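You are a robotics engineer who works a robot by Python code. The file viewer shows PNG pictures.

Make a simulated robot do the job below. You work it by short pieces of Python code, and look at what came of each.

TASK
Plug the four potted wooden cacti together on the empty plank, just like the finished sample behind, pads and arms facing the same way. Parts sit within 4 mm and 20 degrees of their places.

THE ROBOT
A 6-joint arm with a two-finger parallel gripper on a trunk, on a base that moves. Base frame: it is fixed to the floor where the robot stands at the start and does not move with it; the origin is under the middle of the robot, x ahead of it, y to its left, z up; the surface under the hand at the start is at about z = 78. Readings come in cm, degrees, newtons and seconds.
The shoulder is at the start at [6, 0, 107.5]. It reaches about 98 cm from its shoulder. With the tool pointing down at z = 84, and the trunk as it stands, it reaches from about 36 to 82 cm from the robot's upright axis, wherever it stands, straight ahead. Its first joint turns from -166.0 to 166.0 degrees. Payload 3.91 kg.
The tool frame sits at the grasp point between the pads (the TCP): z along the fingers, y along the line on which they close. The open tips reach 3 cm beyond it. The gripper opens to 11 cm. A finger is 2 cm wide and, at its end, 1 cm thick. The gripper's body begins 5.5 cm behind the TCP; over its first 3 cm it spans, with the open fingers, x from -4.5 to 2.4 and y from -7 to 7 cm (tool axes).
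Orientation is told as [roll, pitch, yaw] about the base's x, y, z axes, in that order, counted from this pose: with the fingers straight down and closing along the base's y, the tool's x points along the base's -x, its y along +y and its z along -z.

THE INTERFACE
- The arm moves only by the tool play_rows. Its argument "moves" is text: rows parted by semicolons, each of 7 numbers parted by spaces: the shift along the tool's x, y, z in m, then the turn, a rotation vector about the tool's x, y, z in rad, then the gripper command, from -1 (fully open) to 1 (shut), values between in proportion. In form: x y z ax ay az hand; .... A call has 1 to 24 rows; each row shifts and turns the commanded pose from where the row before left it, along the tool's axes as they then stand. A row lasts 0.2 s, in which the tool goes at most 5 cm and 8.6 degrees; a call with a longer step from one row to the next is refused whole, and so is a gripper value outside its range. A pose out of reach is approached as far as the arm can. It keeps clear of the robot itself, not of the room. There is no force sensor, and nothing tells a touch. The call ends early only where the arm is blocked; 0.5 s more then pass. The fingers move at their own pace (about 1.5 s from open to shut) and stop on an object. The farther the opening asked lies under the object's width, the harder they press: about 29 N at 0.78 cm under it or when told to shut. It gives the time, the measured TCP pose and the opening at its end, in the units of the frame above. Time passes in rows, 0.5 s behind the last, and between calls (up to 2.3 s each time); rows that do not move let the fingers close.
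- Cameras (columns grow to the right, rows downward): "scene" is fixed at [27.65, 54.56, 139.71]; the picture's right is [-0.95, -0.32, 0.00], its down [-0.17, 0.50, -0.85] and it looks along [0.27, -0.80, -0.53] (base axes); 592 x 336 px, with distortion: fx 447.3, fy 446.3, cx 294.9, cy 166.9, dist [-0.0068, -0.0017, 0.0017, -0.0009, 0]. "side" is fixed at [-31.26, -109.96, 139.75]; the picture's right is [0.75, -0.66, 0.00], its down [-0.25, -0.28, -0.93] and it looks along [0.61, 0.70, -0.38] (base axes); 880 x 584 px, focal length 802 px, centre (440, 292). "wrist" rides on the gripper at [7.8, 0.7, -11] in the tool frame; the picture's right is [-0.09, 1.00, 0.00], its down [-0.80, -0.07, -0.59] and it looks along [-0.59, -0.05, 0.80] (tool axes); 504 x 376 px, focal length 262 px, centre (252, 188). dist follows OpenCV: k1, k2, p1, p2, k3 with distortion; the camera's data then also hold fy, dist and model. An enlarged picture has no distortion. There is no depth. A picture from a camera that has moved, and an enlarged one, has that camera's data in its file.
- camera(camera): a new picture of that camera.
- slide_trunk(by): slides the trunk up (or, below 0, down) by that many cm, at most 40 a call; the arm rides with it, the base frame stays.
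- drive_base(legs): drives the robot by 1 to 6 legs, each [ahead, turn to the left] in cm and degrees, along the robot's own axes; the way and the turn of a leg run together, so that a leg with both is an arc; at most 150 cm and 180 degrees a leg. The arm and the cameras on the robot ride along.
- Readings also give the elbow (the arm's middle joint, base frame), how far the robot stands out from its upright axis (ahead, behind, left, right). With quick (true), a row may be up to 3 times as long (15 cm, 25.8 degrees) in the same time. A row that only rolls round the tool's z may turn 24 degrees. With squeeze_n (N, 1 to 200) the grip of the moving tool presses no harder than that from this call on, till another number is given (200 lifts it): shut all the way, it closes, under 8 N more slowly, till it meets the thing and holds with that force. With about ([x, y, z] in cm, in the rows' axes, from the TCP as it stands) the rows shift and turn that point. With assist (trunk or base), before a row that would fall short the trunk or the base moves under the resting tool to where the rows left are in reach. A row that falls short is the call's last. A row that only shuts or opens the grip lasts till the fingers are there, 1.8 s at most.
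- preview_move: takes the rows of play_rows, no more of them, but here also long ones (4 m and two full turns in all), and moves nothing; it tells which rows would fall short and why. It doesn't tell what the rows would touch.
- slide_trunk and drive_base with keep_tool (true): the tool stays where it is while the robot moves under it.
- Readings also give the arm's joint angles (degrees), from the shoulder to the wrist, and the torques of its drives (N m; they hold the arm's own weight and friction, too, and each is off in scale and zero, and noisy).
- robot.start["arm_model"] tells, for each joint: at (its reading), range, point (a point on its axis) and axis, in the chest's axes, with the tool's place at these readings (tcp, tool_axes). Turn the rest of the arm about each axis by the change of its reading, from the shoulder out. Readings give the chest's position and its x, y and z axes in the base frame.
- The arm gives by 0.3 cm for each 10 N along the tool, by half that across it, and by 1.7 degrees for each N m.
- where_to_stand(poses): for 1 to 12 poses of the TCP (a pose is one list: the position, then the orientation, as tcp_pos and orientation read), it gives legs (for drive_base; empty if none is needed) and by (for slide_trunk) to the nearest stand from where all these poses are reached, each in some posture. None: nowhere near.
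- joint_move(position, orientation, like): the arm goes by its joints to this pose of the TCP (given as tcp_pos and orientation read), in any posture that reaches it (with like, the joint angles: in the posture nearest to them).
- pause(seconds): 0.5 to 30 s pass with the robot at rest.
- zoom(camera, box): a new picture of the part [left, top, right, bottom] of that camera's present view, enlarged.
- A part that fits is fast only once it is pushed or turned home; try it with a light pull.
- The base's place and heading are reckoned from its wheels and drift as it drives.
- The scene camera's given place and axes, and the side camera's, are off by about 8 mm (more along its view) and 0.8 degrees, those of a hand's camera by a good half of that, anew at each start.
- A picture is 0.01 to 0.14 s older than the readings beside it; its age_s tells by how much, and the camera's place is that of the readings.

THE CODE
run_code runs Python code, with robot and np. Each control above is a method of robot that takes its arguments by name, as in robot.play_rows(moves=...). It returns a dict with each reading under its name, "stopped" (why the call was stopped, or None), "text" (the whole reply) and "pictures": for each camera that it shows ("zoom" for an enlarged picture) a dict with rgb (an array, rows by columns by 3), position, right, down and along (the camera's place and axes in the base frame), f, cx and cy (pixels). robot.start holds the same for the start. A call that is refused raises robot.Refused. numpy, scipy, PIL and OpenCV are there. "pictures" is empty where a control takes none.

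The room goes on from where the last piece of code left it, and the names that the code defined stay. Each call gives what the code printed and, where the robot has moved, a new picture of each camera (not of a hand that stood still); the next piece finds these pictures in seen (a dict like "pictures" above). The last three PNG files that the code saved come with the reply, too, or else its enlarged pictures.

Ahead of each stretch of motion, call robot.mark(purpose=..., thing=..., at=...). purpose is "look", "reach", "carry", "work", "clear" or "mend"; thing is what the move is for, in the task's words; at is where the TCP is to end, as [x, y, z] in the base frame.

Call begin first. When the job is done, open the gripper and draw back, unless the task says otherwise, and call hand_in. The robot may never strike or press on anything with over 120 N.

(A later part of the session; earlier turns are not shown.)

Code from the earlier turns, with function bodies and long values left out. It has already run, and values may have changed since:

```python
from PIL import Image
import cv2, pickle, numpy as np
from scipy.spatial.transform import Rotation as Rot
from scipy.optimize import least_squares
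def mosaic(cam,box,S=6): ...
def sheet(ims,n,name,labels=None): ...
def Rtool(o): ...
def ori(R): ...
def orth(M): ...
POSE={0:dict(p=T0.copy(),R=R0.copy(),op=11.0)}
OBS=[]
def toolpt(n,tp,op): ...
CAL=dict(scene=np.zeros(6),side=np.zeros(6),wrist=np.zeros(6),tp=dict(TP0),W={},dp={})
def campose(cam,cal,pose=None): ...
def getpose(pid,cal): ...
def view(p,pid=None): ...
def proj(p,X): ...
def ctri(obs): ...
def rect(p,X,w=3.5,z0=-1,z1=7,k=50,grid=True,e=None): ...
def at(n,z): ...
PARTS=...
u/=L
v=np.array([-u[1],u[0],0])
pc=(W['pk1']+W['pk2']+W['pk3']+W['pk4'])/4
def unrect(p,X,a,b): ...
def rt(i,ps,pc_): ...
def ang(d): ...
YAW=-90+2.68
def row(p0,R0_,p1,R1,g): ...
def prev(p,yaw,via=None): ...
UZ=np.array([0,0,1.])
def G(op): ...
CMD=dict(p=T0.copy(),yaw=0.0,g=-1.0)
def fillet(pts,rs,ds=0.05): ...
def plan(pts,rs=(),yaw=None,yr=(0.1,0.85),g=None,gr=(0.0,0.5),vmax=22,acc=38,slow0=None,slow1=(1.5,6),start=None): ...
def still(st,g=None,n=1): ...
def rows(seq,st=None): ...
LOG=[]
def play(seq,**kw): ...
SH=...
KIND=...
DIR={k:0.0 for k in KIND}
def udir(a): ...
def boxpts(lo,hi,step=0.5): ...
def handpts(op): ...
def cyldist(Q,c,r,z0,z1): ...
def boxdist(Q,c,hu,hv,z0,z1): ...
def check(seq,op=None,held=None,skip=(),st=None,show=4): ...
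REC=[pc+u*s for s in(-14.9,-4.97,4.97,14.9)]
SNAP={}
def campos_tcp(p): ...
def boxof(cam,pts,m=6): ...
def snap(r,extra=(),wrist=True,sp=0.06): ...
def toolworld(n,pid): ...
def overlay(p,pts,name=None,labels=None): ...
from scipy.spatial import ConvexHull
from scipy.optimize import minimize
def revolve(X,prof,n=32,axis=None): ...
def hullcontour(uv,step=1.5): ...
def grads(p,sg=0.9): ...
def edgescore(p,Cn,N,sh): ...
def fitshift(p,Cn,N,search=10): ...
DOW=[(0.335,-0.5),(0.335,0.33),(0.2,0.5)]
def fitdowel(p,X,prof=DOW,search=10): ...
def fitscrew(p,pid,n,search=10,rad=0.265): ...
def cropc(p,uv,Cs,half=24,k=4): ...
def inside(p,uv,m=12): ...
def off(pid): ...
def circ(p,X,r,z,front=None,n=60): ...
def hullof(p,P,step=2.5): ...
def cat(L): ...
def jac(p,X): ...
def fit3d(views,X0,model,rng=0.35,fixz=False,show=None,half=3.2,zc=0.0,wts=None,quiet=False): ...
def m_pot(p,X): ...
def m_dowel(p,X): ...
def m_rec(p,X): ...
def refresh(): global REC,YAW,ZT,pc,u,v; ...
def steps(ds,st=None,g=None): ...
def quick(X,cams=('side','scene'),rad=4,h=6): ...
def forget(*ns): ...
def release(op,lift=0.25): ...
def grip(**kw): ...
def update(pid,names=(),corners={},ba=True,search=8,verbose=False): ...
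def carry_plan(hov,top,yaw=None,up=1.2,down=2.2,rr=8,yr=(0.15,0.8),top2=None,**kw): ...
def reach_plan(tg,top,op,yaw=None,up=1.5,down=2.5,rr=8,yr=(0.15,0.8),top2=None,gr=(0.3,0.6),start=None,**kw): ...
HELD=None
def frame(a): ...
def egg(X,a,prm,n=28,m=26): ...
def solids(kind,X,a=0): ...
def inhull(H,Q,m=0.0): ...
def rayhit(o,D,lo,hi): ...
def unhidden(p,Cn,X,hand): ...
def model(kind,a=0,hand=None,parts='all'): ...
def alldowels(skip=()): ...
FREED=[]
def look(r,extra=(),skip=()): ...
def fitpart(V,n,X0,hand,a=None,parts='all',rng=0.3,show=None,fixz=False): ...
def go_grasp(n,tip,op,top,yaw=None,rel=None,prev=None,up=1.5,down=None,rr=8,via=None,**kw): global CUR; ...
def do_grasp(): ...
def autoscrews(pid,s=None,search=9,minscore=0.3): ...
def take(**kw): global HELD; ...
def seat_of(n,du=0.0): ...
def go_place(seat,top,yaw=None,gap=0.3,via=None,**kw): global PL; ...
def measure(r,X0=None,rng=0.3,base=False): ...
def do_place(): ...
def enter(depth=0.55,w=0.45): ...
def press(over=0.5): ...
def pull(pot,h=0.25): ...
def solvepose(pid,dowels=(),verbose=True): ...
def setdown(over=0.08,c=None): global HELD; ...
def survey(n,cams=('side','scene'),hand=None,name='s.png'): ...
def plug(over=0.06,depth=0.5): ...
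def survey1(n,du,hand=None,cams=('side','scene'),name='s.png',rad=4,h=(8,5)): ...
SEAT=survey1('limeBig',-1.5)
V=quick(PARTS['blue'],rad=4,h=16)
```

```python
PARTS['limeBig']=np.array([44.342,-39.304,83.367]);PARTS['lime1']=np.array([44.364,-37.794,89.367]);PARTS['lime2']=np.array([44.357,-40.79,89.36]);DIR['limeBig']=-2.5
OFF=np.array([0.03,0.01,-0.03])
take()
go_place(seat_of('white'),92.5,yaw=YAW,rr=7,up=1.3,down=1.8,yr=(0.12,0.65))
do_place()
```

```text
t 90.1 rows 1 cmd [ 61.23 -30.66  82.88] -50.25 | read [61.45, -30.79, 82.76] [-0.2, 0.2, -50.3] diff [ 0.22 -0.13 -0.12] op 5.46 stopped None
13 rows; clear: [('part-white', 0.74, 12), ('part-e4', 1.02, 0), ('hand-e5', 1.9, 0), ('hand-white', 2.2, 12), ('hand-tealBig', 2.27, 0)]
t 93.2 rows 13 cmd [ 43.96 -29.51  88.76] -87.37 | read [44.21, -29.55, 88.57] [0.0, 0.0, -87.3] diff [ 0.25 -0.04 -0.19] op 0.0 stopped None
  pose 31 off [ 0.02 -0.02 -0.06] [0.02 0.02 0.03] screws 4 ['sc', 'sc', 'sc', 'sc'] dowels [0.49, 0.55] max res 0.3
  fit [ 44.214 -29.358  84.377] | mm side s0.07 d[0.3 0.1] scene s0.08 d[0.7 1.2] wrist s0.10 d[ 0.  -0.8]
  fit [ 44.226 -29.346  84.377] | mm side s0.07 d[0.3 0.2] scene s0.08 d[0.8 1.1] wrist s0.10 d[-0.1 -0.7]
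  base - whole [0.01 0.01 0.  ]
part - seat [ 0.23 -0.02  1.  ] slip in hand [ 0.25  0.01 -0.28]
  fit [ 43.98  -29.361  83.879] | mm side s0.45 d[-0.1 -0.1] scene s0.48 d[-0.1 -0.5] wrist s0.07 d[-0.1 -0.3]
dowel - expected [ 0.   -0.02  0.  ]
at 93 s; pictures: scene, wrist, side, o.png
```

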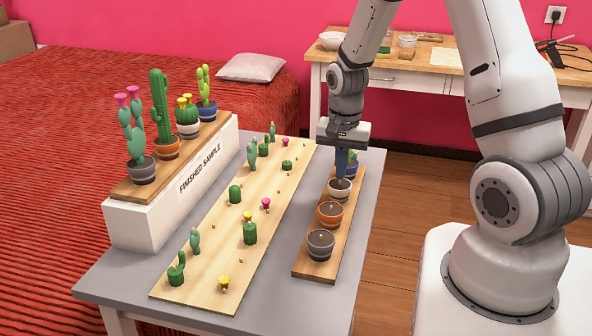

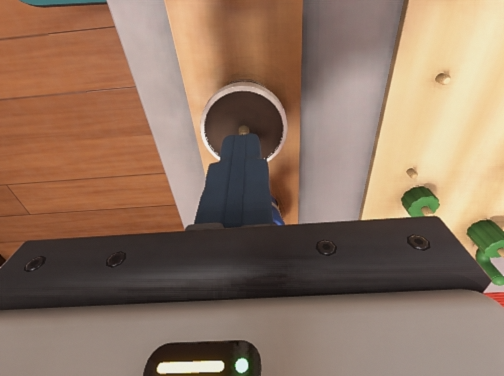

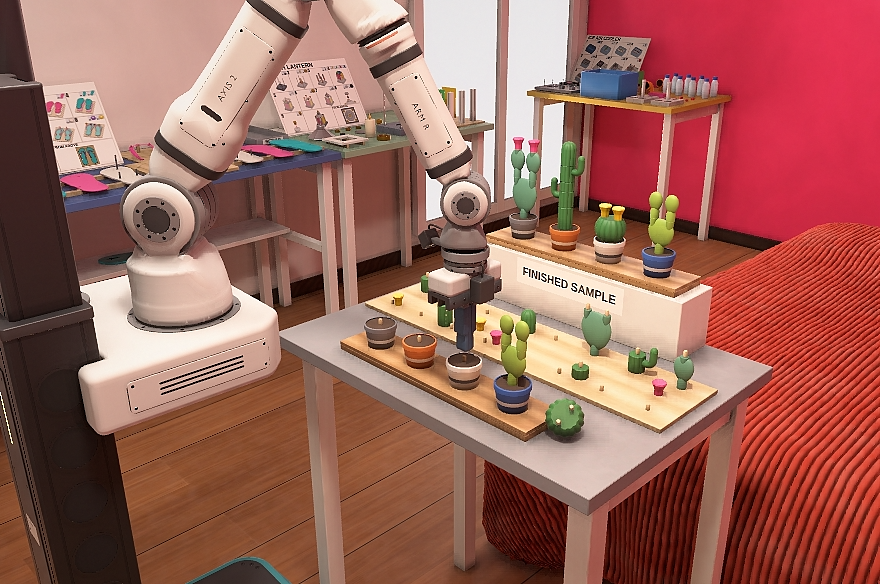

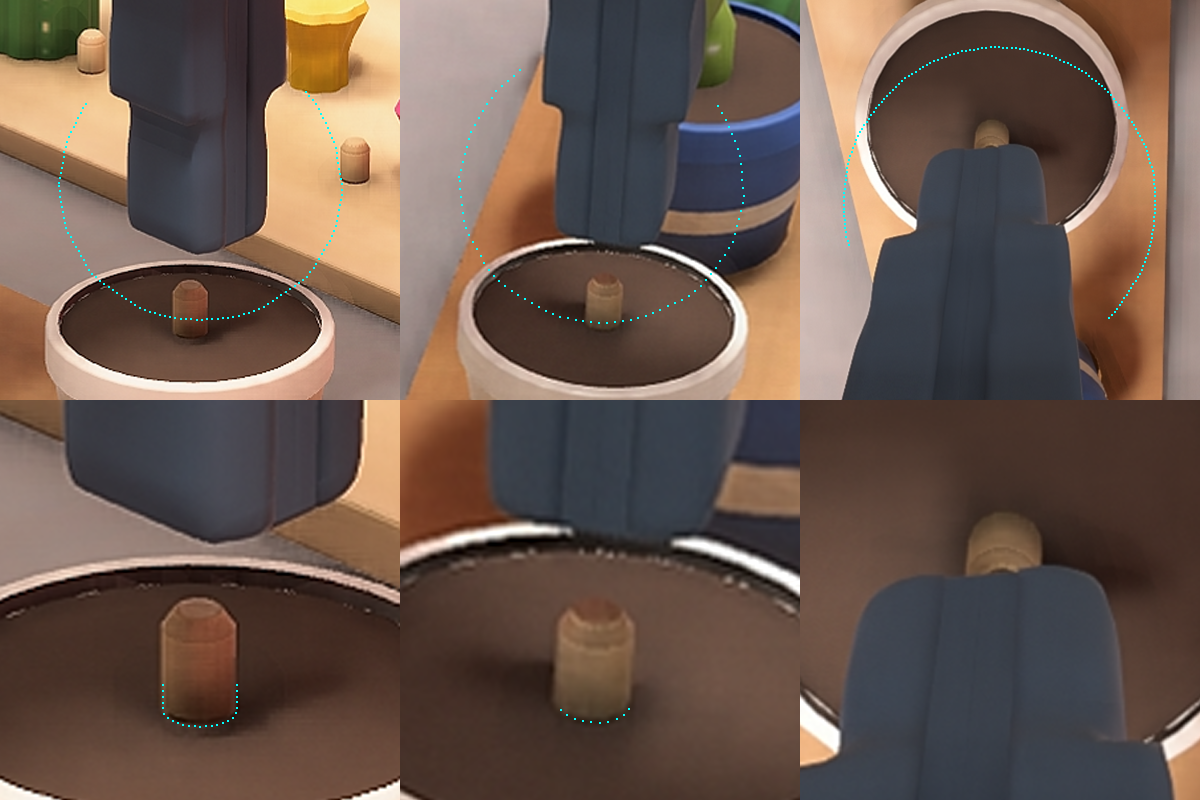

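```python
HELD=None
Mn=mosaic('side',[330,265,730,470]);Image.fromarray(Mn['rgb'][::2,::2]).save('o.png')
Bs=mosaic('side',[530,385,600,450]);Bc=mosaic('scene',[320,120,390,190])
sheet([cv2.resize(Bs['rgb'],None,fx=2,fy=2,interpolation=cv2.INTER_CUBIC),cv2.resize(Bc['rgb'],None,fx=2,fy=2,interpolation=cv2.INTER_CUBIC)],2,'s.png')
Mc=mosaic('scene',[140,110,390,330])
for n in['limeBig','lime1','lime2','yel1','yel2','tall','armA','short','armB','cap','tealBig','teal1','teal2','pink1','pink2']:
    X=fit3d([Mn,Mc],PARTS[n],model(KIND[n],DIR[n]),0.25,fixz=True,quiet=True);Cn,N=model(KIND[n],DIR[n])(Mn,X);print(n,(X-PARTS[n]).round(2)[:2],edgescore(Mn,Cn,N,[0,0]).round(2))
```

```text
limeBig [-0.01 -0.01] [0.33]
lime1 [0. 0.] [0.7]
lime2 [-0.01 -0.01] [0.71]
yel1 [0. 0.] [0.63]
yel2 [ 0.   -0.01] [0.52]
tall [0.   0.01] [0.39]
armA [-0.01  0.02] [0.29]
short [0. 0.] [0.68]
armB [ 0.   -0.01] [0.56]
cap [0.01 0.  ] [0.52]
tealBig [0. 0.] [0.63]
teal1 [-0.01  0.01] [0.04]
teal2 [0. 0.] [0.7]
pink1 [0.   0.02] [0.66]
pink2 [0. 0.] [0.68]
at 93 s; pictures: o.png, s.png
```

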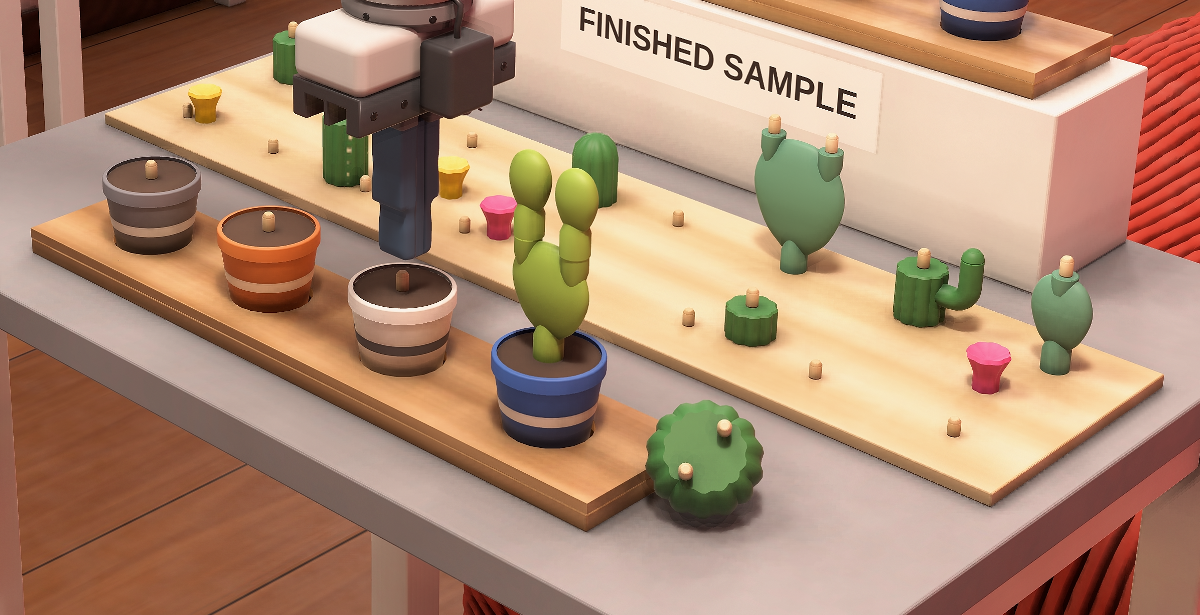

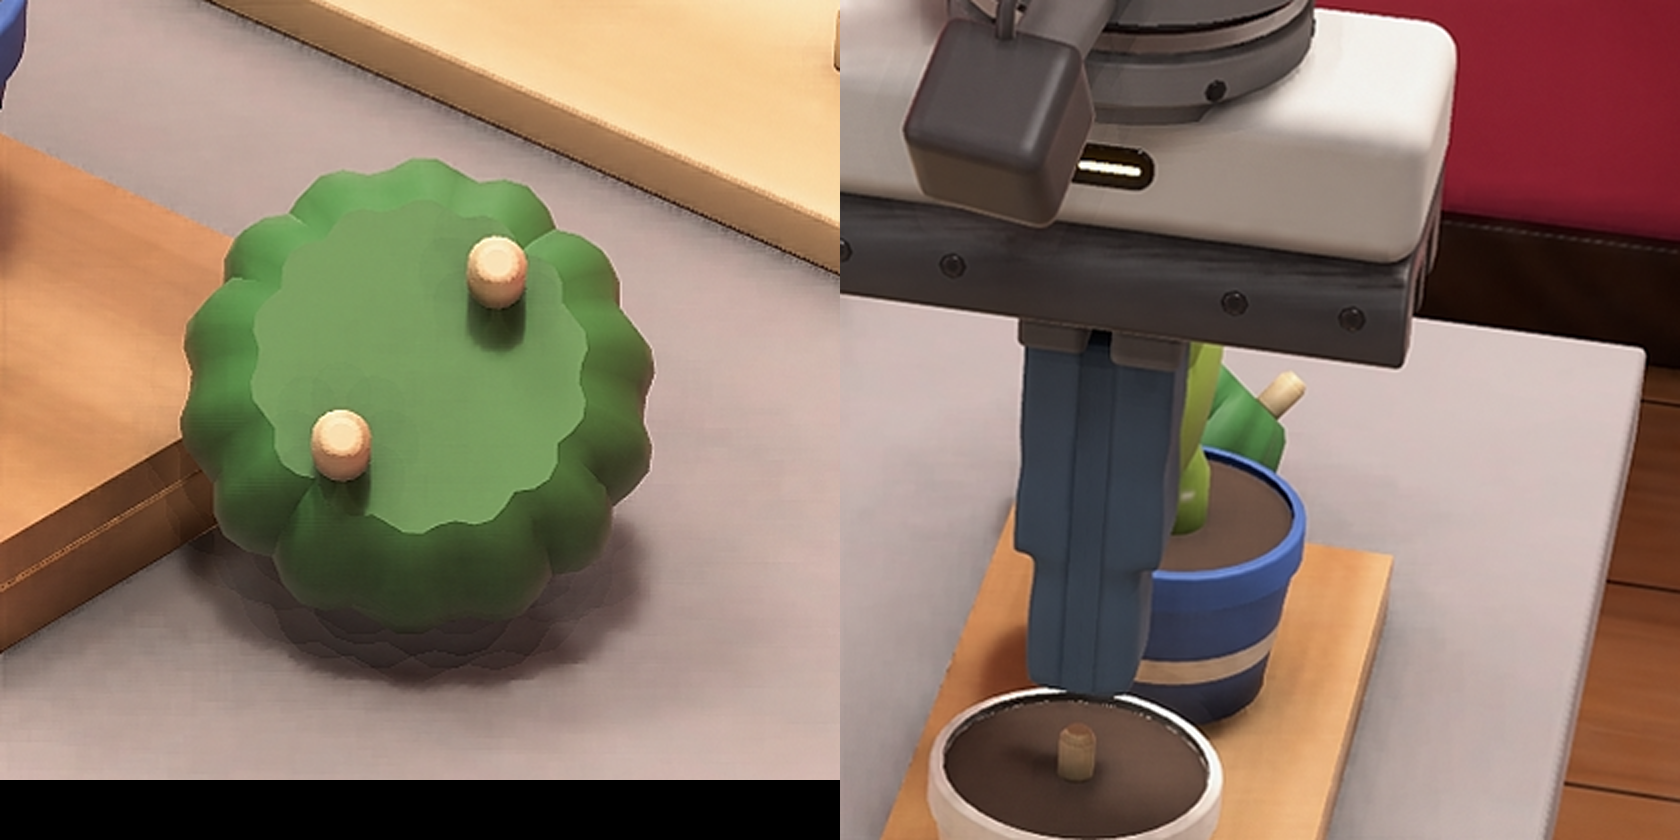

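```python
BP=[(1.62,0),(2.3,.65),(2.64,1.35),(2.75,2.05),(2.64,2.8),(2.33,3.5),(1.85,4.1)]
def ballR(x):
    # x: axis azimuth, tilt, spin (deg); columns: dowel-pair direction, across, axis
    return (Rot.from_euler('z',x[0],degrees=True)*Rot.from_euler('y',x[1],degrees=True)*Rot.from_euler('z',x[2],degrees=True)).as_matrix()
def ballcont(p,Cc,R,hand=None,sil=True):
    X=Cc-R[:,2]*2.05;L=[]
    for s_ in(-1.35,1.35): L.append(hullcontour(proj(p,revolve(X+R[:,0]*s_+R[:,2]*4.6,DOW,axis=R)),1.0))
    if sil:
        L.append(hullcontour(proj(p,revolve(X,[(r-0.05,z) for r,z in BP],axis=R)),5.0))
        if (view(p)[0]-Cc)@R[:,2]>0.3*np.linalg.norm(view(p)[0]-Cc): L.append(hullcontour(proj(p,revolve(X,[(1.83,4.1),(1.83,4.09)],axis=R)),5.0))
    return L
# first guess from picked points
tipA,e=ctri([(Bs,(341/2,436/2)),(Bc,((1295-840)/2,382/2))]);print('dowel tip',tipA.round(2),e)
def res(x):
    R=ballR(x[3:]);Cc=x[:3];o=[]
    o+=list(proj(Bs,Cc+R[:,2]*3.05+R[:,0]*1.35)-[341/2,436/2])+list(proj(Bs,Cc+R[:,2]*3.05-R[:,0]*1.35)-[497/2,262/2])
    o+=list((proj(Bs,Cc+R[:,2]*2.05)-[419/2,367/2])*0.5)+list((proj(Bs,Cc)-[418/2,394/2])*0.5)+list(proj(Bc,Cc+R[:,2]*3.05+R[:,0]*1.35)-[(1295-840)/2,382/2])
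    return o
sol=least_squares(res,[46.5,-48.5,80.6,218,48,-45]);XB=sol.x;print(XB.round(2),np.round(sol.fun,1))
R=ballR(XB[3:]);low=revolve(XB[:3]-R[:,2]*2.05,BP,axis=R)[:,2].min();print('lowest',low-ZT,'u from plank end',((XB[:3]-pc)@u-20.9).round(2),'v',((XB[:3]-pc)@v).round(2))
sheet([cropc(p,proj(p,XB[:3]),[c for c,_ in ballcont(p,XB[:3],R)],h,350/h) for p,h in((Bs,170),(Bc,90))],2,'o.png')
# rib phase: radius of the outline against the angle in the ball's own frame
th=np.radians(np.arange(0,360,2.));rr=np.arange(1.5,2.15,0.01)
P=XB[:3]+R[:,2]*2.05+rr[None,:,None]*(np.cos(th)[:,None,None]*R[:,0]+np.sin(th)[:,None,None]*R[:,1]);uv=(proj(Bs,P)-0.5).astype(np.float32)
I=cv2.remap(cv2.GaussianBlur(Bs['rgb'],(0,0),0.8).astype(np.float32),uv[...,0],uv[...,1],cv2.INTER_LINEAR);g=np.linalg.norm(np.diff(I,axis=1),axis=2);rad=rr[g.argmax(1)]
F=np.fft.rfft(rad-rad.mean());k=np.abs(F[6:25]).argmax()+6;print('ribs',k,'crest at',(-np.degrees(np.angle(F[k]))/k).round(1),'amp',np.abs(F[k])/90,'mean',rad.mean())
```

```text
dowel tip [ 43.5  -48.83  81.63] [0.004, 0.004]
[ 46.39 -47.61  80.48 218.14  49.8  -37.2 ] [ 0.   0.1 -0.1  0.2 -0.1 -0.7  0.   0.2 -0.1 -0.1]
lowest -0.11261201864087411 u from plank end 2.39 v 1.6
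ribs 9 crest at -12.3 amp 0.033978612710794574 mean 1.8522222222222227
at 93 s; pictures: o.png
```

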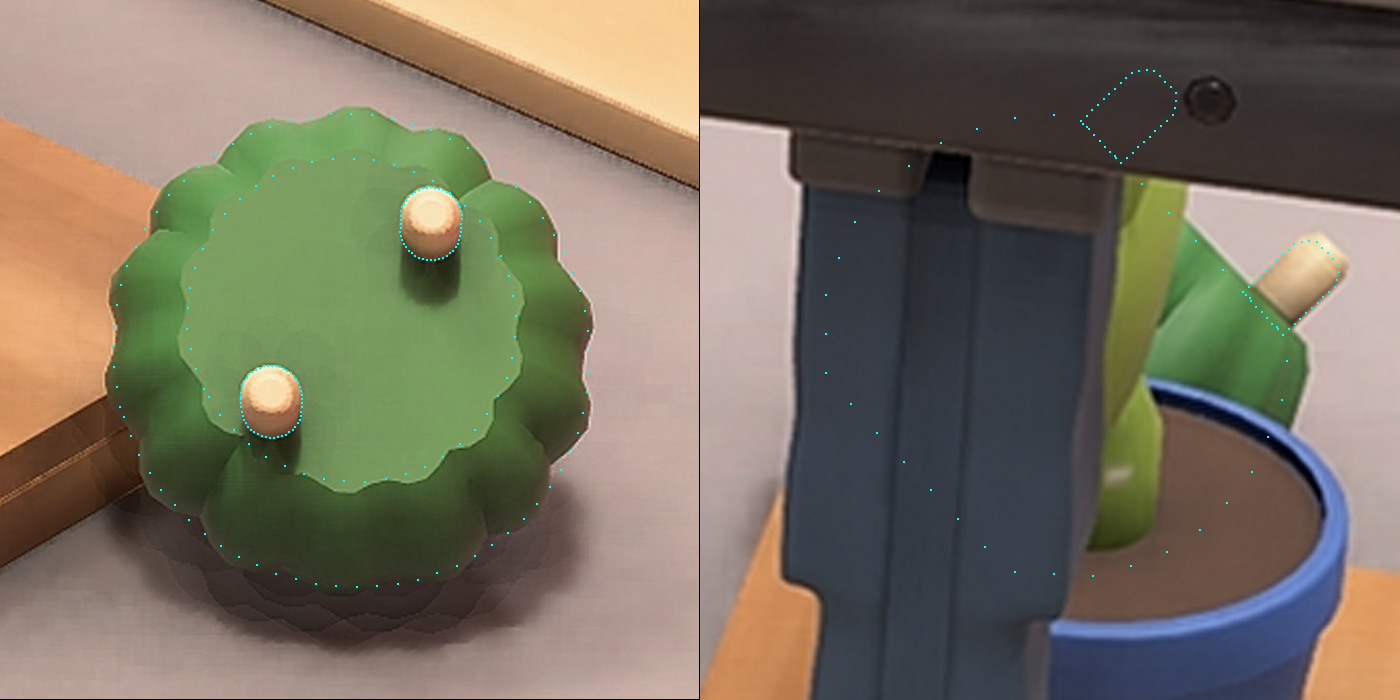

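```python
def RR(q): return q['R'] if q.get('R') is not None else Rtool([0,0,q['yaw']])
def rows(seq,st=None):
    st=st or CMD;o=[]
    for q in seq: o.append(row(st['p'],RR(st),q['p'],RR(q),q['g']));st=q
    return '; '.join(o)
def play(seq,**kw):
    for i in range(0,len(seq),24):
        s=seq[i:i+24];r=robot.play_rows(moves=rows(s),**kw);CMD.update(p=s[-1]['p'].copy(),yaw=s[-1]['yaw'],g=s[-1]['g'],R=s[-1].get('R'))
        LOG.append((dict(CMD),{k:v for k,v in r.items() if k!='pictures'}))
        print('t',r['time_s'],'rows',len(s),'cmd',CMD['p'].round(2),ori(RR(CMD)).round(1),'| read',r['tcp_pos'],r['orientation'],'op',r['opening'],'stopped',r['stopped'])
        if r['stopped']: print(r['text']);raise RuntimeError('stopped')
    return r
def still(st,g=None,n=1): return [dict(p=st['p'].copy(),yaw=st['yaw'],R=st.get('R'),g=st['g'] if g is None else g) for _ in range(n)]
def steps(ds,st=None,g=None):
    st=st or CMD;return [dict(p=st['p']+np.asarray(d,float),yaw=st['yaw'],R=st.get('R'),g=st['g'] if g is None else g) for d in ds]
def plan6(pts,rs,R1,start=None,level=False,**kw):
    st=start or CMD;Ra=RR(st);w=Rot.from_matrix(R1@Ra.T).as_rotvec();A=max(np.degrees(np.linalg.norm(w)),1e-6)
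    seq=plan(pts,rs,yaw=A,start=dict(p=st['p'],yaw=0.0,g=st['g']),**kw)
    for q in seq: q['R']=Rot.from_rotvec(w*q['yaw']/A).as_matrix()@Ra;q['yaw']=float(ori(q['R'])[2])
    if level: seq[-1]['R']=None
    return seq
def check6(seq,op=None,Hp=None,skip=(),st=None,show=6,ball=None):
    st=st or CMD;best={};pr=st
    for i,q in enumerate(seq):
        w=Rot.from_matrix(RR(q)@RR(pr).T).as_rotvec()
        for f in(0.34,0.67,1):
            p=pr['p']+(q['p']-pr['p'])*f;R=Rot.from_rotvec(w*f).as_matrix()@RR(pr);o=op if op is not None else 5.5*(1-q['g'])
            for tag,Tp in(('hand',handpts(o)),('part',Hp)):
                if Tp is None: continue
                Q=p+Tp@R.T;ds={}
                for n,X in PARTS.items():
                    if n in skip or np.hypot(*(X-p)[:2])>25: continue
                    ds[n]=min(cyldist(Q,X+udir(DIR[n])*du,r,X[2]+z0,X[2]+z1) for du,r,z0,z1 in SH[KIND[n]])
                ds['plank']=boxdist(Q,pc,20.9,4.17,70,pc[2]);ds['table']=Q[:,2].min()-ZT
                if ball is not None and tag=='hand': ds['ball']=np.linalg.norm(Q-ball,axis=1).min()-2.75
                for n,x in ds.items():
                    if x<best.get((tag,n),(1e9,))[0]:best[(tag,n)]=(round(float(x),2),i)
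        pr=q
    print(len(seq),'rows; clear:',[(k[0]+'-'+k[1],)+b for k,b in sorted(best.items(),key=lambda kv:kv[1][0])[:show]])
def graspR(xb,phi,beta):
    Rb=ballR([xb[3],xb[4],-phi]);z=-Rb[:,2];x=-Rb[:,0];R=np.array([x,np.cross(z,x),z]).T
    return R@Rot.from_euler('y',-beta,degrees=True).as_matrix()
for phi in(14,18,21,24):
    for beta in(25,35):
        R=graspR(XB,phi,beta)
        for d in(1.0,1.3):
            p=XB[:3]-R[:,2]*(3-d);o=[]
            for op in(6.3,5.4):
                Q=p+handpts(op)@R.T;o+=[round(Q[:,2].min()-ZT,2),round(boxdist(Q,pc,20.9,4.17,70,pc[2]),2)]
            Q=p+handpts(6.3)@R.T
            print(phi,beta,d,'table,plank open/shut',o,'lime',round(min(cyldist(Q,PARTS[n]+udir(DIR[n])*du,r,PARTS[n][2]+z0,PARTS[n][2]+z1) for n in('lime2','limeBig','blue') for du,r,z0,z1 in SH[KIND[n]]),2),'ori',ori(R).round(0),'tilt',np.degrees(np.arccos(-R[2,2])).round(0))
```

```text
14 25 1.0 table,plank open/shut [np.float64(0.48), np.float64(0.23), np.float64(0.56), np.float64(0.15)] lime 1.28 ori [ -12.   24. -156.] tilt 26.0
14 25 1.3 table,plank open/shut [np.float64(0.21), np.float64(-0.04), np.float64(0.29), np.float64(-0.08)] lime 1.21 ori [ -12.   24. -156.] tilt 26.0
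14 35 1.0 table,plank open/shut [np.float64(0.59), np.float64(0.34), np.float64(0.67), np.float64(0.29)] lime 1.09 ori [ -11.   14. -154.] tilt 17.0
14 35 1.3 table,plank open/shut [np.float64(0.3), np.float64(0.05), np.float64(0.38), np.float64(0.06)] lime 1.0 ori [ -11.   14. -154.] tilt 17.0
18 25 1.0 table,plank open/shut [np.float64(0.29), np.float64(0.41), np.float64(0.39), np.float64(0.3)] lime 1.33 ori [ -15.   23. -160.] tilt 27.0
18 25 1.3 table,plank open/shut [np.float64(0.02), np.float64(0.14), np.float64(0.13), np.float64(0.04)] lime 1.25 ori [ -15.   23. -160.] tilt 27.0
18 35 1.0 table,plank open/shut [np.float64(0.39), np.float64(0.52), np.float64(0.5), np.float64(0.41)] lime 1.29 ori [ -14.   13. -157.] tilt 19.0
18 35 1.3 table,plank open/shut [np.float64(0.11), np.float64(0.23), np.float64(0.22), np.float64(0.13)] lime 1.21 ori [ -14.   13. -157.] tilt 19.0
21 25 1.0 table,plank open/shut [np.float64(0.15), np.float64(0.55), np.float64(0.27), np.float64(0.42)] lime 1.38 ori [ -17.   22. -162.] tilt 28.0
21 25 1.3 table,plank open/shut [np.float64(-0.12), np.float64(0.28), np.float64(0.01), np.float64(0.16)] lime 1.29 ori [ -17.   22. -162.] tilt 28.0
21 35 1.0 table,plank open/shut [np.float64(0.26), np.float64(0.66), np.float64(0.38), np.float64(0.53)] lime 1.33 ori [ -16.   12. -159.] tilt 20.0
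21 35 1.3 table,plank open/shut [np.float64(-0.02), np.float64(0.37), np.float64(0.1), np.float64(0.25)] lime 1.24 ori [ -16.   12. -159.] tilt 20.0
24 25 1.0 table,plank open/shut [np.float64(0.02), np.float64(0.68), np.float64(0.16), np.float64(0.54)] lime 1.41 ori [ -19.   21. -165.] tilt 28.0
24 25 1.3 table,plank open/shut [np.float64(-0.25), np.float64(0.42), np.float64(-0.11), np.float64(0.28)] lime 1.31 ori [ -19.   21. -165.] tilt 28.0
24 35 1.0 table,plank open/shut [np.float64(0.12), np.float64(0.79), np.float64(0.26), np.float64(0.65)] lime 1.38 ori [ -18.   12. -162.] tilt 22.0
24 35 1.3 table,plank open/shut [np.float64(-0.15), np.float64(0.51), np.float64(-0.01), np.float64(0.37)] lime 1.28 ori [ -18.   12. -162.] tilt 22.0
at 93 s; pictures: none, as the robot has not moved
```

```python
PHI,BETA,DD=17,35,1.15
RG=graspR(XB,PHI,BETA);PG=XB[:3]-RG[:,2]*(3-DD)
pre=PG-RG[:,2]*4.5-OFF
seq=plan6([[CMD['p'][0]+0.5,CMD['p'][1],101],PG-RG[:,2]*19.5,pre],[(8,7),(8,8)],RG,g=G(6.3),gr=(0.12,0.3),yr=(0.2,0.72))
check6(seq,skip=['ball'],ball=XB[:3]);txt=robot.preview_move(moves=rows(seq))['text'];print(txt)
```

```text
18 rows; clear: [('hand-white', 1.68, 0), ('hand-ball', 1.87, 17), ('hand-lime2', 2.24, 17), ('hand-blue', 2.79, 17), ('hand-lime1', 2.87, 0), ('hand-limeBig', 3.2, 17)]
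every row is in reach
at 93 s; pictures: scene, wrist, side
```

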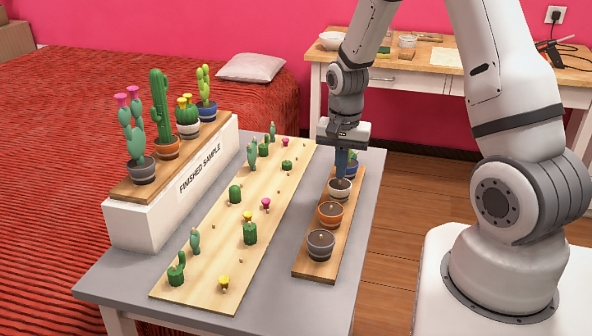

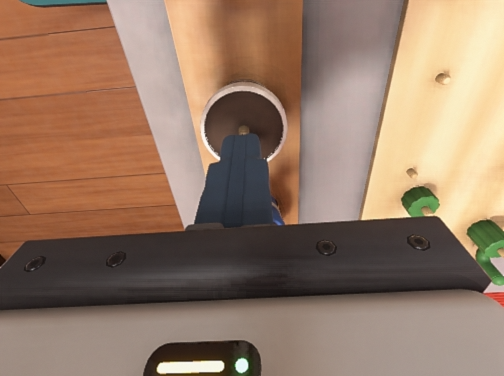

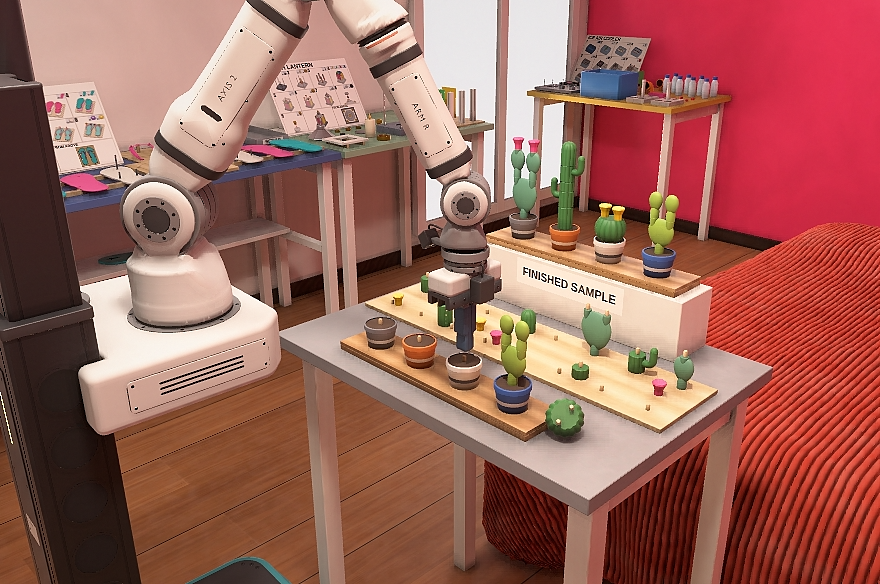

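```python
robot.mark(purpose='mend',thing='ball cactus',at=PG.round(2).tolist())
r=play(seq)
def look6(r,extra=(),skip=()):
    import io,contextlib
    with contextlib.redirect_stdout(io.StringIO()): pid=snap(r,extra)
    for k in [k for k in SNAP if k<pid-4]: del SNAP[k]
    P=POSE[pid];s=SNAP[pid];Rc=RR(CMD);P['p']=CMD['p']+OFF;P['R']=orth(P['R']+Rtool(r['orientation'])+Rc);CAL['dp'][pid]=np.zeros(6)
    dz=r['tcp_pos'][2]+0.1-CMD['p'][2]
    if abs(dz)>0.25: P['p'][2]=CMD['p'][2]+dz
    dw=alldowels(skip)
    for it in range(2):
        OBS[:]=[o for o in OBS if o[1]!=pid];autoscrews(pid,search=9 if it==0 else 3)
        ob=[o for o in OBS if o[1]==pid and not(o[2][:3]=='T:f' and P['op']<6.5)];OBS[:]=[o for o in OBS if o[1]!=pid]
        L=[(o[0],toolpt(o[2],CAL['tp'],P['op']),True,o[3],o[4],o[5]) for o in ob];used=[];p=s['wrist'];hand=getpose(pid,CAL)+(P['op'],)
        for X,prof in dw:
            t,R=view(p)
            if (X-t)@R[:,2]<3 or not inside(p,proj(p,X),25): continue
            Cn,N=hullcontour(proj(p,revolve(X,prof)))
            if unhidden(p,Cn,X,hand).mean()<0.9: continue
            uv,q,Cn=fitdowel(p,X,prof,14 if it==0 else 4)
            if q>0.43: L.append(('wrist',X,False,(uv[0]-p['cx'])/p['f'],(uv[1]-p['cy'])/p['f'],1.0/p['f']));used.append(round(float(q),2))
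        def res(d):
            pose=(P['p']+d[:3],Rot.from_rotvec(np.radians(d[3:])).as_matrix()@P['R']);o=[]
            for cam,X,tool,a,b,sg in L:
                t,R=campose(cam,CAL,pose);q=((pose[0]+pose[1]@X if tool else X)-t)@R;o+=[(q[0]/q[2]-a)/sg,(q[1]/q[2]-b)/sg]
            return np.r_[o,d[:3]/0.2,d[3:]/0.1]
        sol=least_squares(res,CAL['dp'][pid],loss='cauchy',f_scale=1.5);CAL['dp'][pid]=sol.x
    hand=getpose(pid,CAL)+(P['op'],);e=res(sol.x)[:-6]
    print('  pose',pid,'off',(hand[0]-CMD['p']).round(2),'screws',[o[0][:2] for o in ob],'dowels',used,'max res',np.abs(e).max().round(1) if len(e) else None)
    return hand,[s['side'],s['scene'],s['wrist']]
def fitball(V,C0,R0_,hand,name='o.png',wide=True):
    def cont(p,Cc,R):
        L=ballcont(p,Cc,R);X=Cc-R[:,2]*2.05;H=ConvexHull(proj(p,revolve(X,BP,axis=R)));t=view(p)[0];out=[]
        for i,(Cn,N) in enumerate(L):
            ref=Cc+R[:,2]*2.55+R[:,0]*1.35*(2*i-1) if i<2 else Cc
            ok=unhidden(p,Cn,ref,hand) if hand is not None else np.ones(len(Cn),bool)
            if i<2 and (t-Cc)@R[:,2]<0: ok&=~inhull(H,Cn)
            out.append((Cn[ok],N[ok]))
        return cat(out)
    def un(x): return C0+x[:3],Rot.from_rotvec(x[3:]/2.8).as_matrix()@R0_
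    def cost(x,blur):
        Cc,R=un(x);t=0
        for p in V:
            Cn,N=cont(p,Cc,R)
            if len(Cn)<5: continue
            k=np.linalg.norm(jac(p,Cc),axis=1).max()
            t-=np.mean([edgescore(p,Cn+N*o*k,N,[0,0])[0] for o in blur])*min(1,len(Cn)/120)
        return t
    x=np.zeros(6)
    for blur,stp in(([-.12,-.06,0,.06,.12],0.12),([-.04,0,.04],0.06),([0],0.025))[0 if wide else 1:]:
        x=minimize(cost,x,args=(blur,),method='Nelder-Mead',options=dict(initial_simplex=np.vstack([x,x+np.eye(6)*stp]),maxfev=260)).x
    Cc,R=un(x);print('  ball',Cc.round(2),'moved',x[:3].round(2),'turned',np.degrees(x[3:]/2.8).round(1),'tilt',np.degrees(np.arccos(R[2,2])).round(1),'score',round(cost(x,[0]),2))
    sheet([cropc(p,proj(p,Cc),[cont(p,Cc,R)[0]],h,260/h) for p in V for h in[4.4*np.linalg.norm(jac(p,Cc),axis=1).max()]],3,name);return Cc,R
hand,V=look6(r,extra=[XB[:3]+[4,4,-3],XB[:3]+[-4,-4,-3]],skip=['ball'])
CB,RB=fitball(V,XB[:3],ballR(XB[3:]),hand)
```

```text
t 97.1 rows 18 cmd [ 45.66 -49.52  86.53] [ -13.3   13.2 -156.1] | read [45.83, -49.43, 86.57] [-13.5, 13.1, -155.9] op 6.3 stopped None
  pose 32 off [ 0.06  0.02 -0.05] screws ['sc', 'sc', 'sc', 'sc'] dowels [] max res 0.4
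  ball [ 46.3  -47.7   80.53] moved [-0.09 -0.09  0.04] turned [ 1.5  1.2 -0.5] tilt 49.8 score -1.16
at 97 s; pictures: scene, wrist, side, o.png
```

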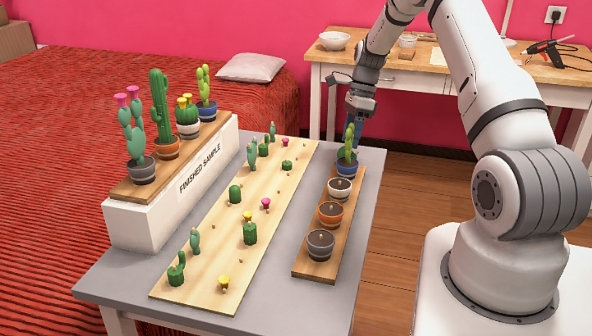

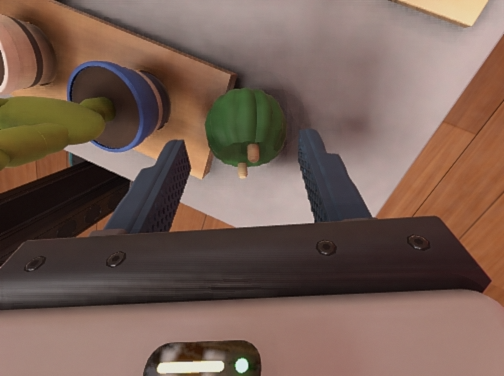

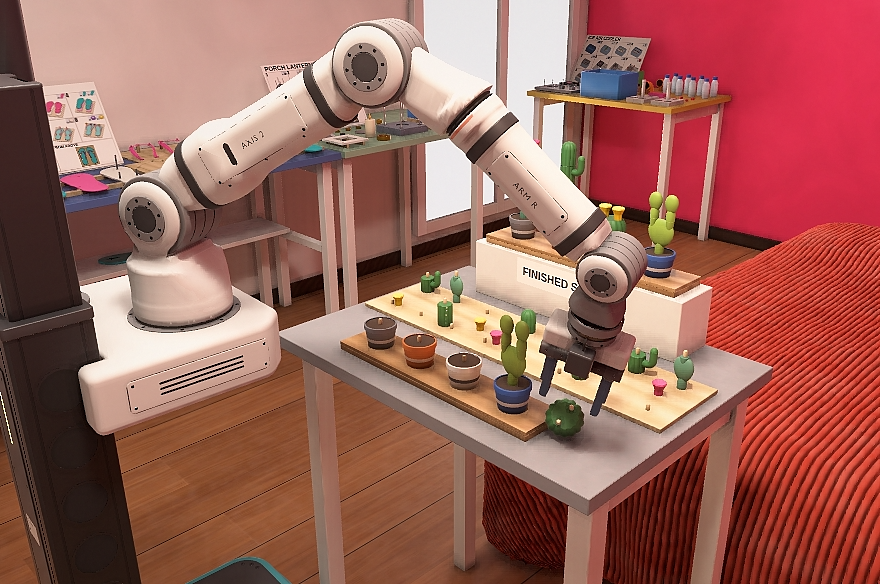

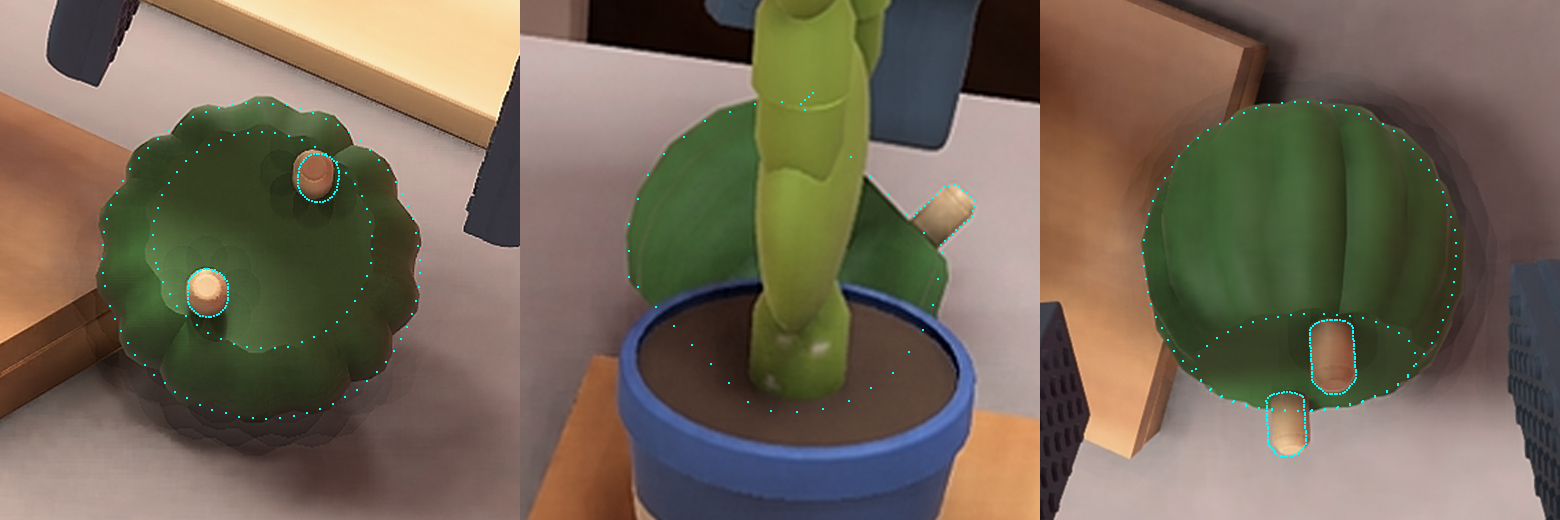

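```python
CB=0.65*CB+0.35*XB[:3];PG=CB-RG[:,2]*(3-DD);tg=PG-np.array([0.04,0.015,-0.04])
seq=plan6([tg],[],RG,vmax=7,slow1=(1.2,3))
check6(seq,skip=['ball'],ball=CB)
r=play(seq)
hand,V=look6(r,extra=[CB+[4,4,-3],CB+[-4,-4,-3]],skip=['ball'])
CB2,RB2=fitball(V,CB,RB,hand,wide=False);print('ball in tool',((CB2-hand[0])@hand[1]).round(2),'axis in tool',(RB2[:,2]@hand[1]).round(3))
```

```text
6 rows; clear: [('hand-table', 0.37, 5), ('hand-ball', 0.38, 3), ('hand-plank', 0.4, 5), ('hand-blue', 1.29, 5), ('hand-lime2', 1.3, 3), ('hand-limeBig', 1.36, 5)]
t 98.7 rows 6 cmd [ 46.09 -48.23  82.31] [ -13.3   13.2 -156.1] | read [46.25, -48.3, 82.12] [-13.5, 13.1, -155.9] op 6.3 stopped None
  pose 33 off [-0.06  0.04 -0.14] screws ['sc', 'sc', 'sc'] dowels [] max res 4.1
  ball [ 46.29 -47.62  80.54] moved [-0.04  0.05  0.03] turned [-1.7 -0.8  0.9] tilt 49.5 score -0.86
ball in tool [ 0.09 -0.01  1.74] axis in tool [-0.569  0.    -0.822]
at 99 s; pictures: scene, wrist, side, o.png
```

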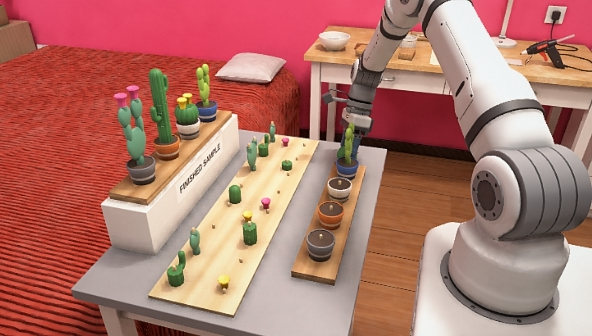

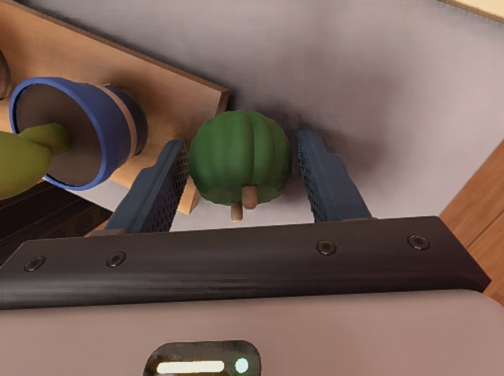

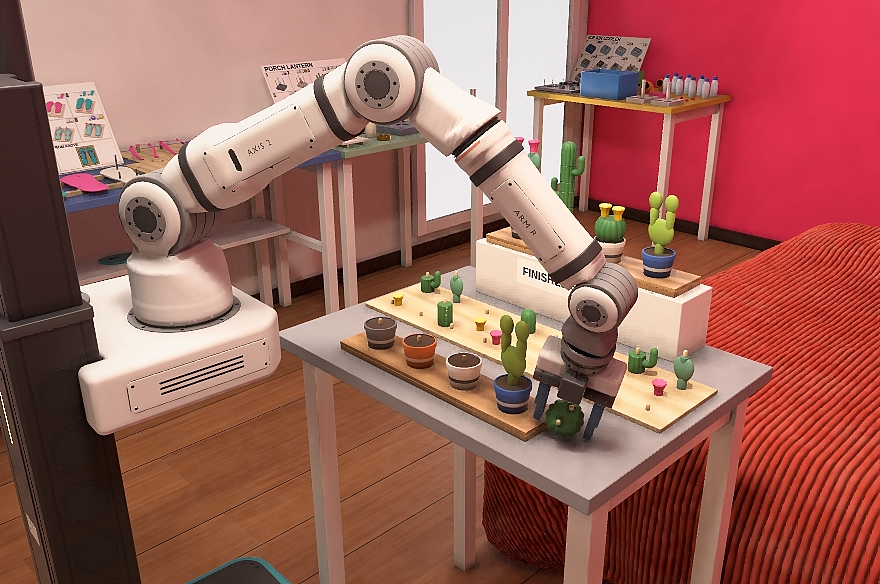

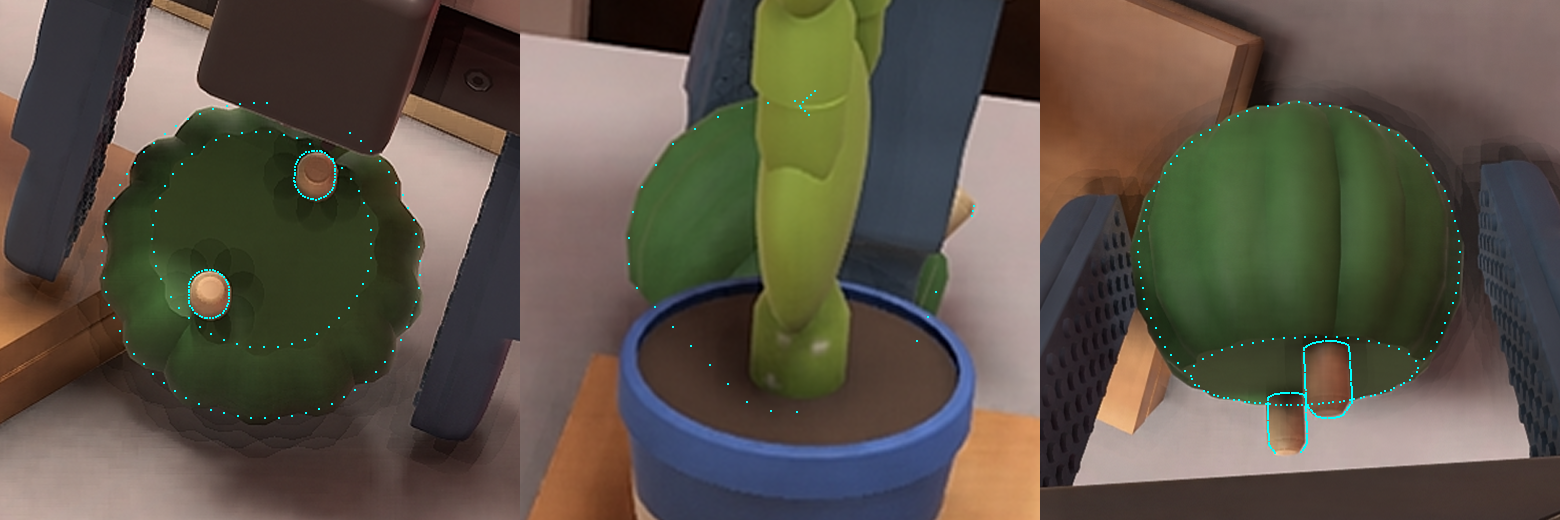

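```python
r=grip(squeeze_n=10)
hand,V=look6(r,extra=[CB+[4,4,-3],CB+[-4,-4,-3]],skip=['ball'])
C1,R1=fitball(V,CB2,RB2,hand,wide=False,name='s.png');IH=((C1-hand[0])@hand[1],hand[1].T@R1);print('ball in tool',IH[0].round(2),'axis',IH[1][:,2].round(3),'pair',IH[1][:,0].round(3));Wa=V[2]
assert 5.1<r['opening']<5.6 and abs(IH[0][0])<0.3
r=play(steps([[0,-0.1,0.25],[0,-0.3,0.7],[0,-0.45,1.0]]))
hand,V=look6(r,extra=[CB+[4,4,-3],CB+[-4,-4,-3]],skip=['ball'])
C1,R1=fitball(V,hand[0]+hand[1]@IH[0],hand[1]@IH[1],hand);IH=((C1-hand[0])@hand[1],hand[1].T@R1);print('ball in tool',IH[0].round(2),'axis',IH[1][:,2].round(3),'pair',IH[1][:,0].round(3));Wb=V[2]
sheet([w['rgb'][280:700,480:980] for w in(Wa,Wb)]+[cv2.absdiff(Wa['rgb'],Wb['rgb'])[280:700,480:980]*3],3,'s.png')
```

```text
t 100.0 rows 1 cmd [ 46.09 -48.23  82.31] [ -13.3   13.2 -156.1] | read [46.27, -48.33, 82.1] [-13.4, 13.6, -155.9] op 5.38 stopped None
  pose 34 off [ 0.05  0.04 -0.09] screws ['sc', 'sc', 'sc'] dowels [] max res 0.5
  ball [ 46.39 -47.67  80.6 ] moved [ 0.09 -0.05  0.05] turned [-0.1 -0.5  0.1] tilt 49.8 score -0.87
ball in tool [0.05 0.02 1.72] axis [-0.57  -0.001 -0.822] pair [-0.773 -0.338  0.537]
t 101.1 rows 3 cmd [ 46.09 -48.68  83.31] [ -13.3   13.2 -156.1] | read [46.15, -48.76, 83.26] [-13.4, 13.6, -155.9] op 5.38 stopped None
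  pose 35 off [-0.07  0.04 -0.09] screws ['sc', 'sc', 'sc'] dowels [] max res 4.8
  ball [ 46.28 -48.11  81.63] moved [0.02 0.01 0.04] turned [0.3 0.2 0.2] tilt 49.8 score -1.06
ball in tool [0.08 0.01 1.69] axis [-0.569  0.005 -0.823] pair [-0.774 -0.34   0.533]
at 101 s; pictures: scene, wrist, side, o.png, s.png
```

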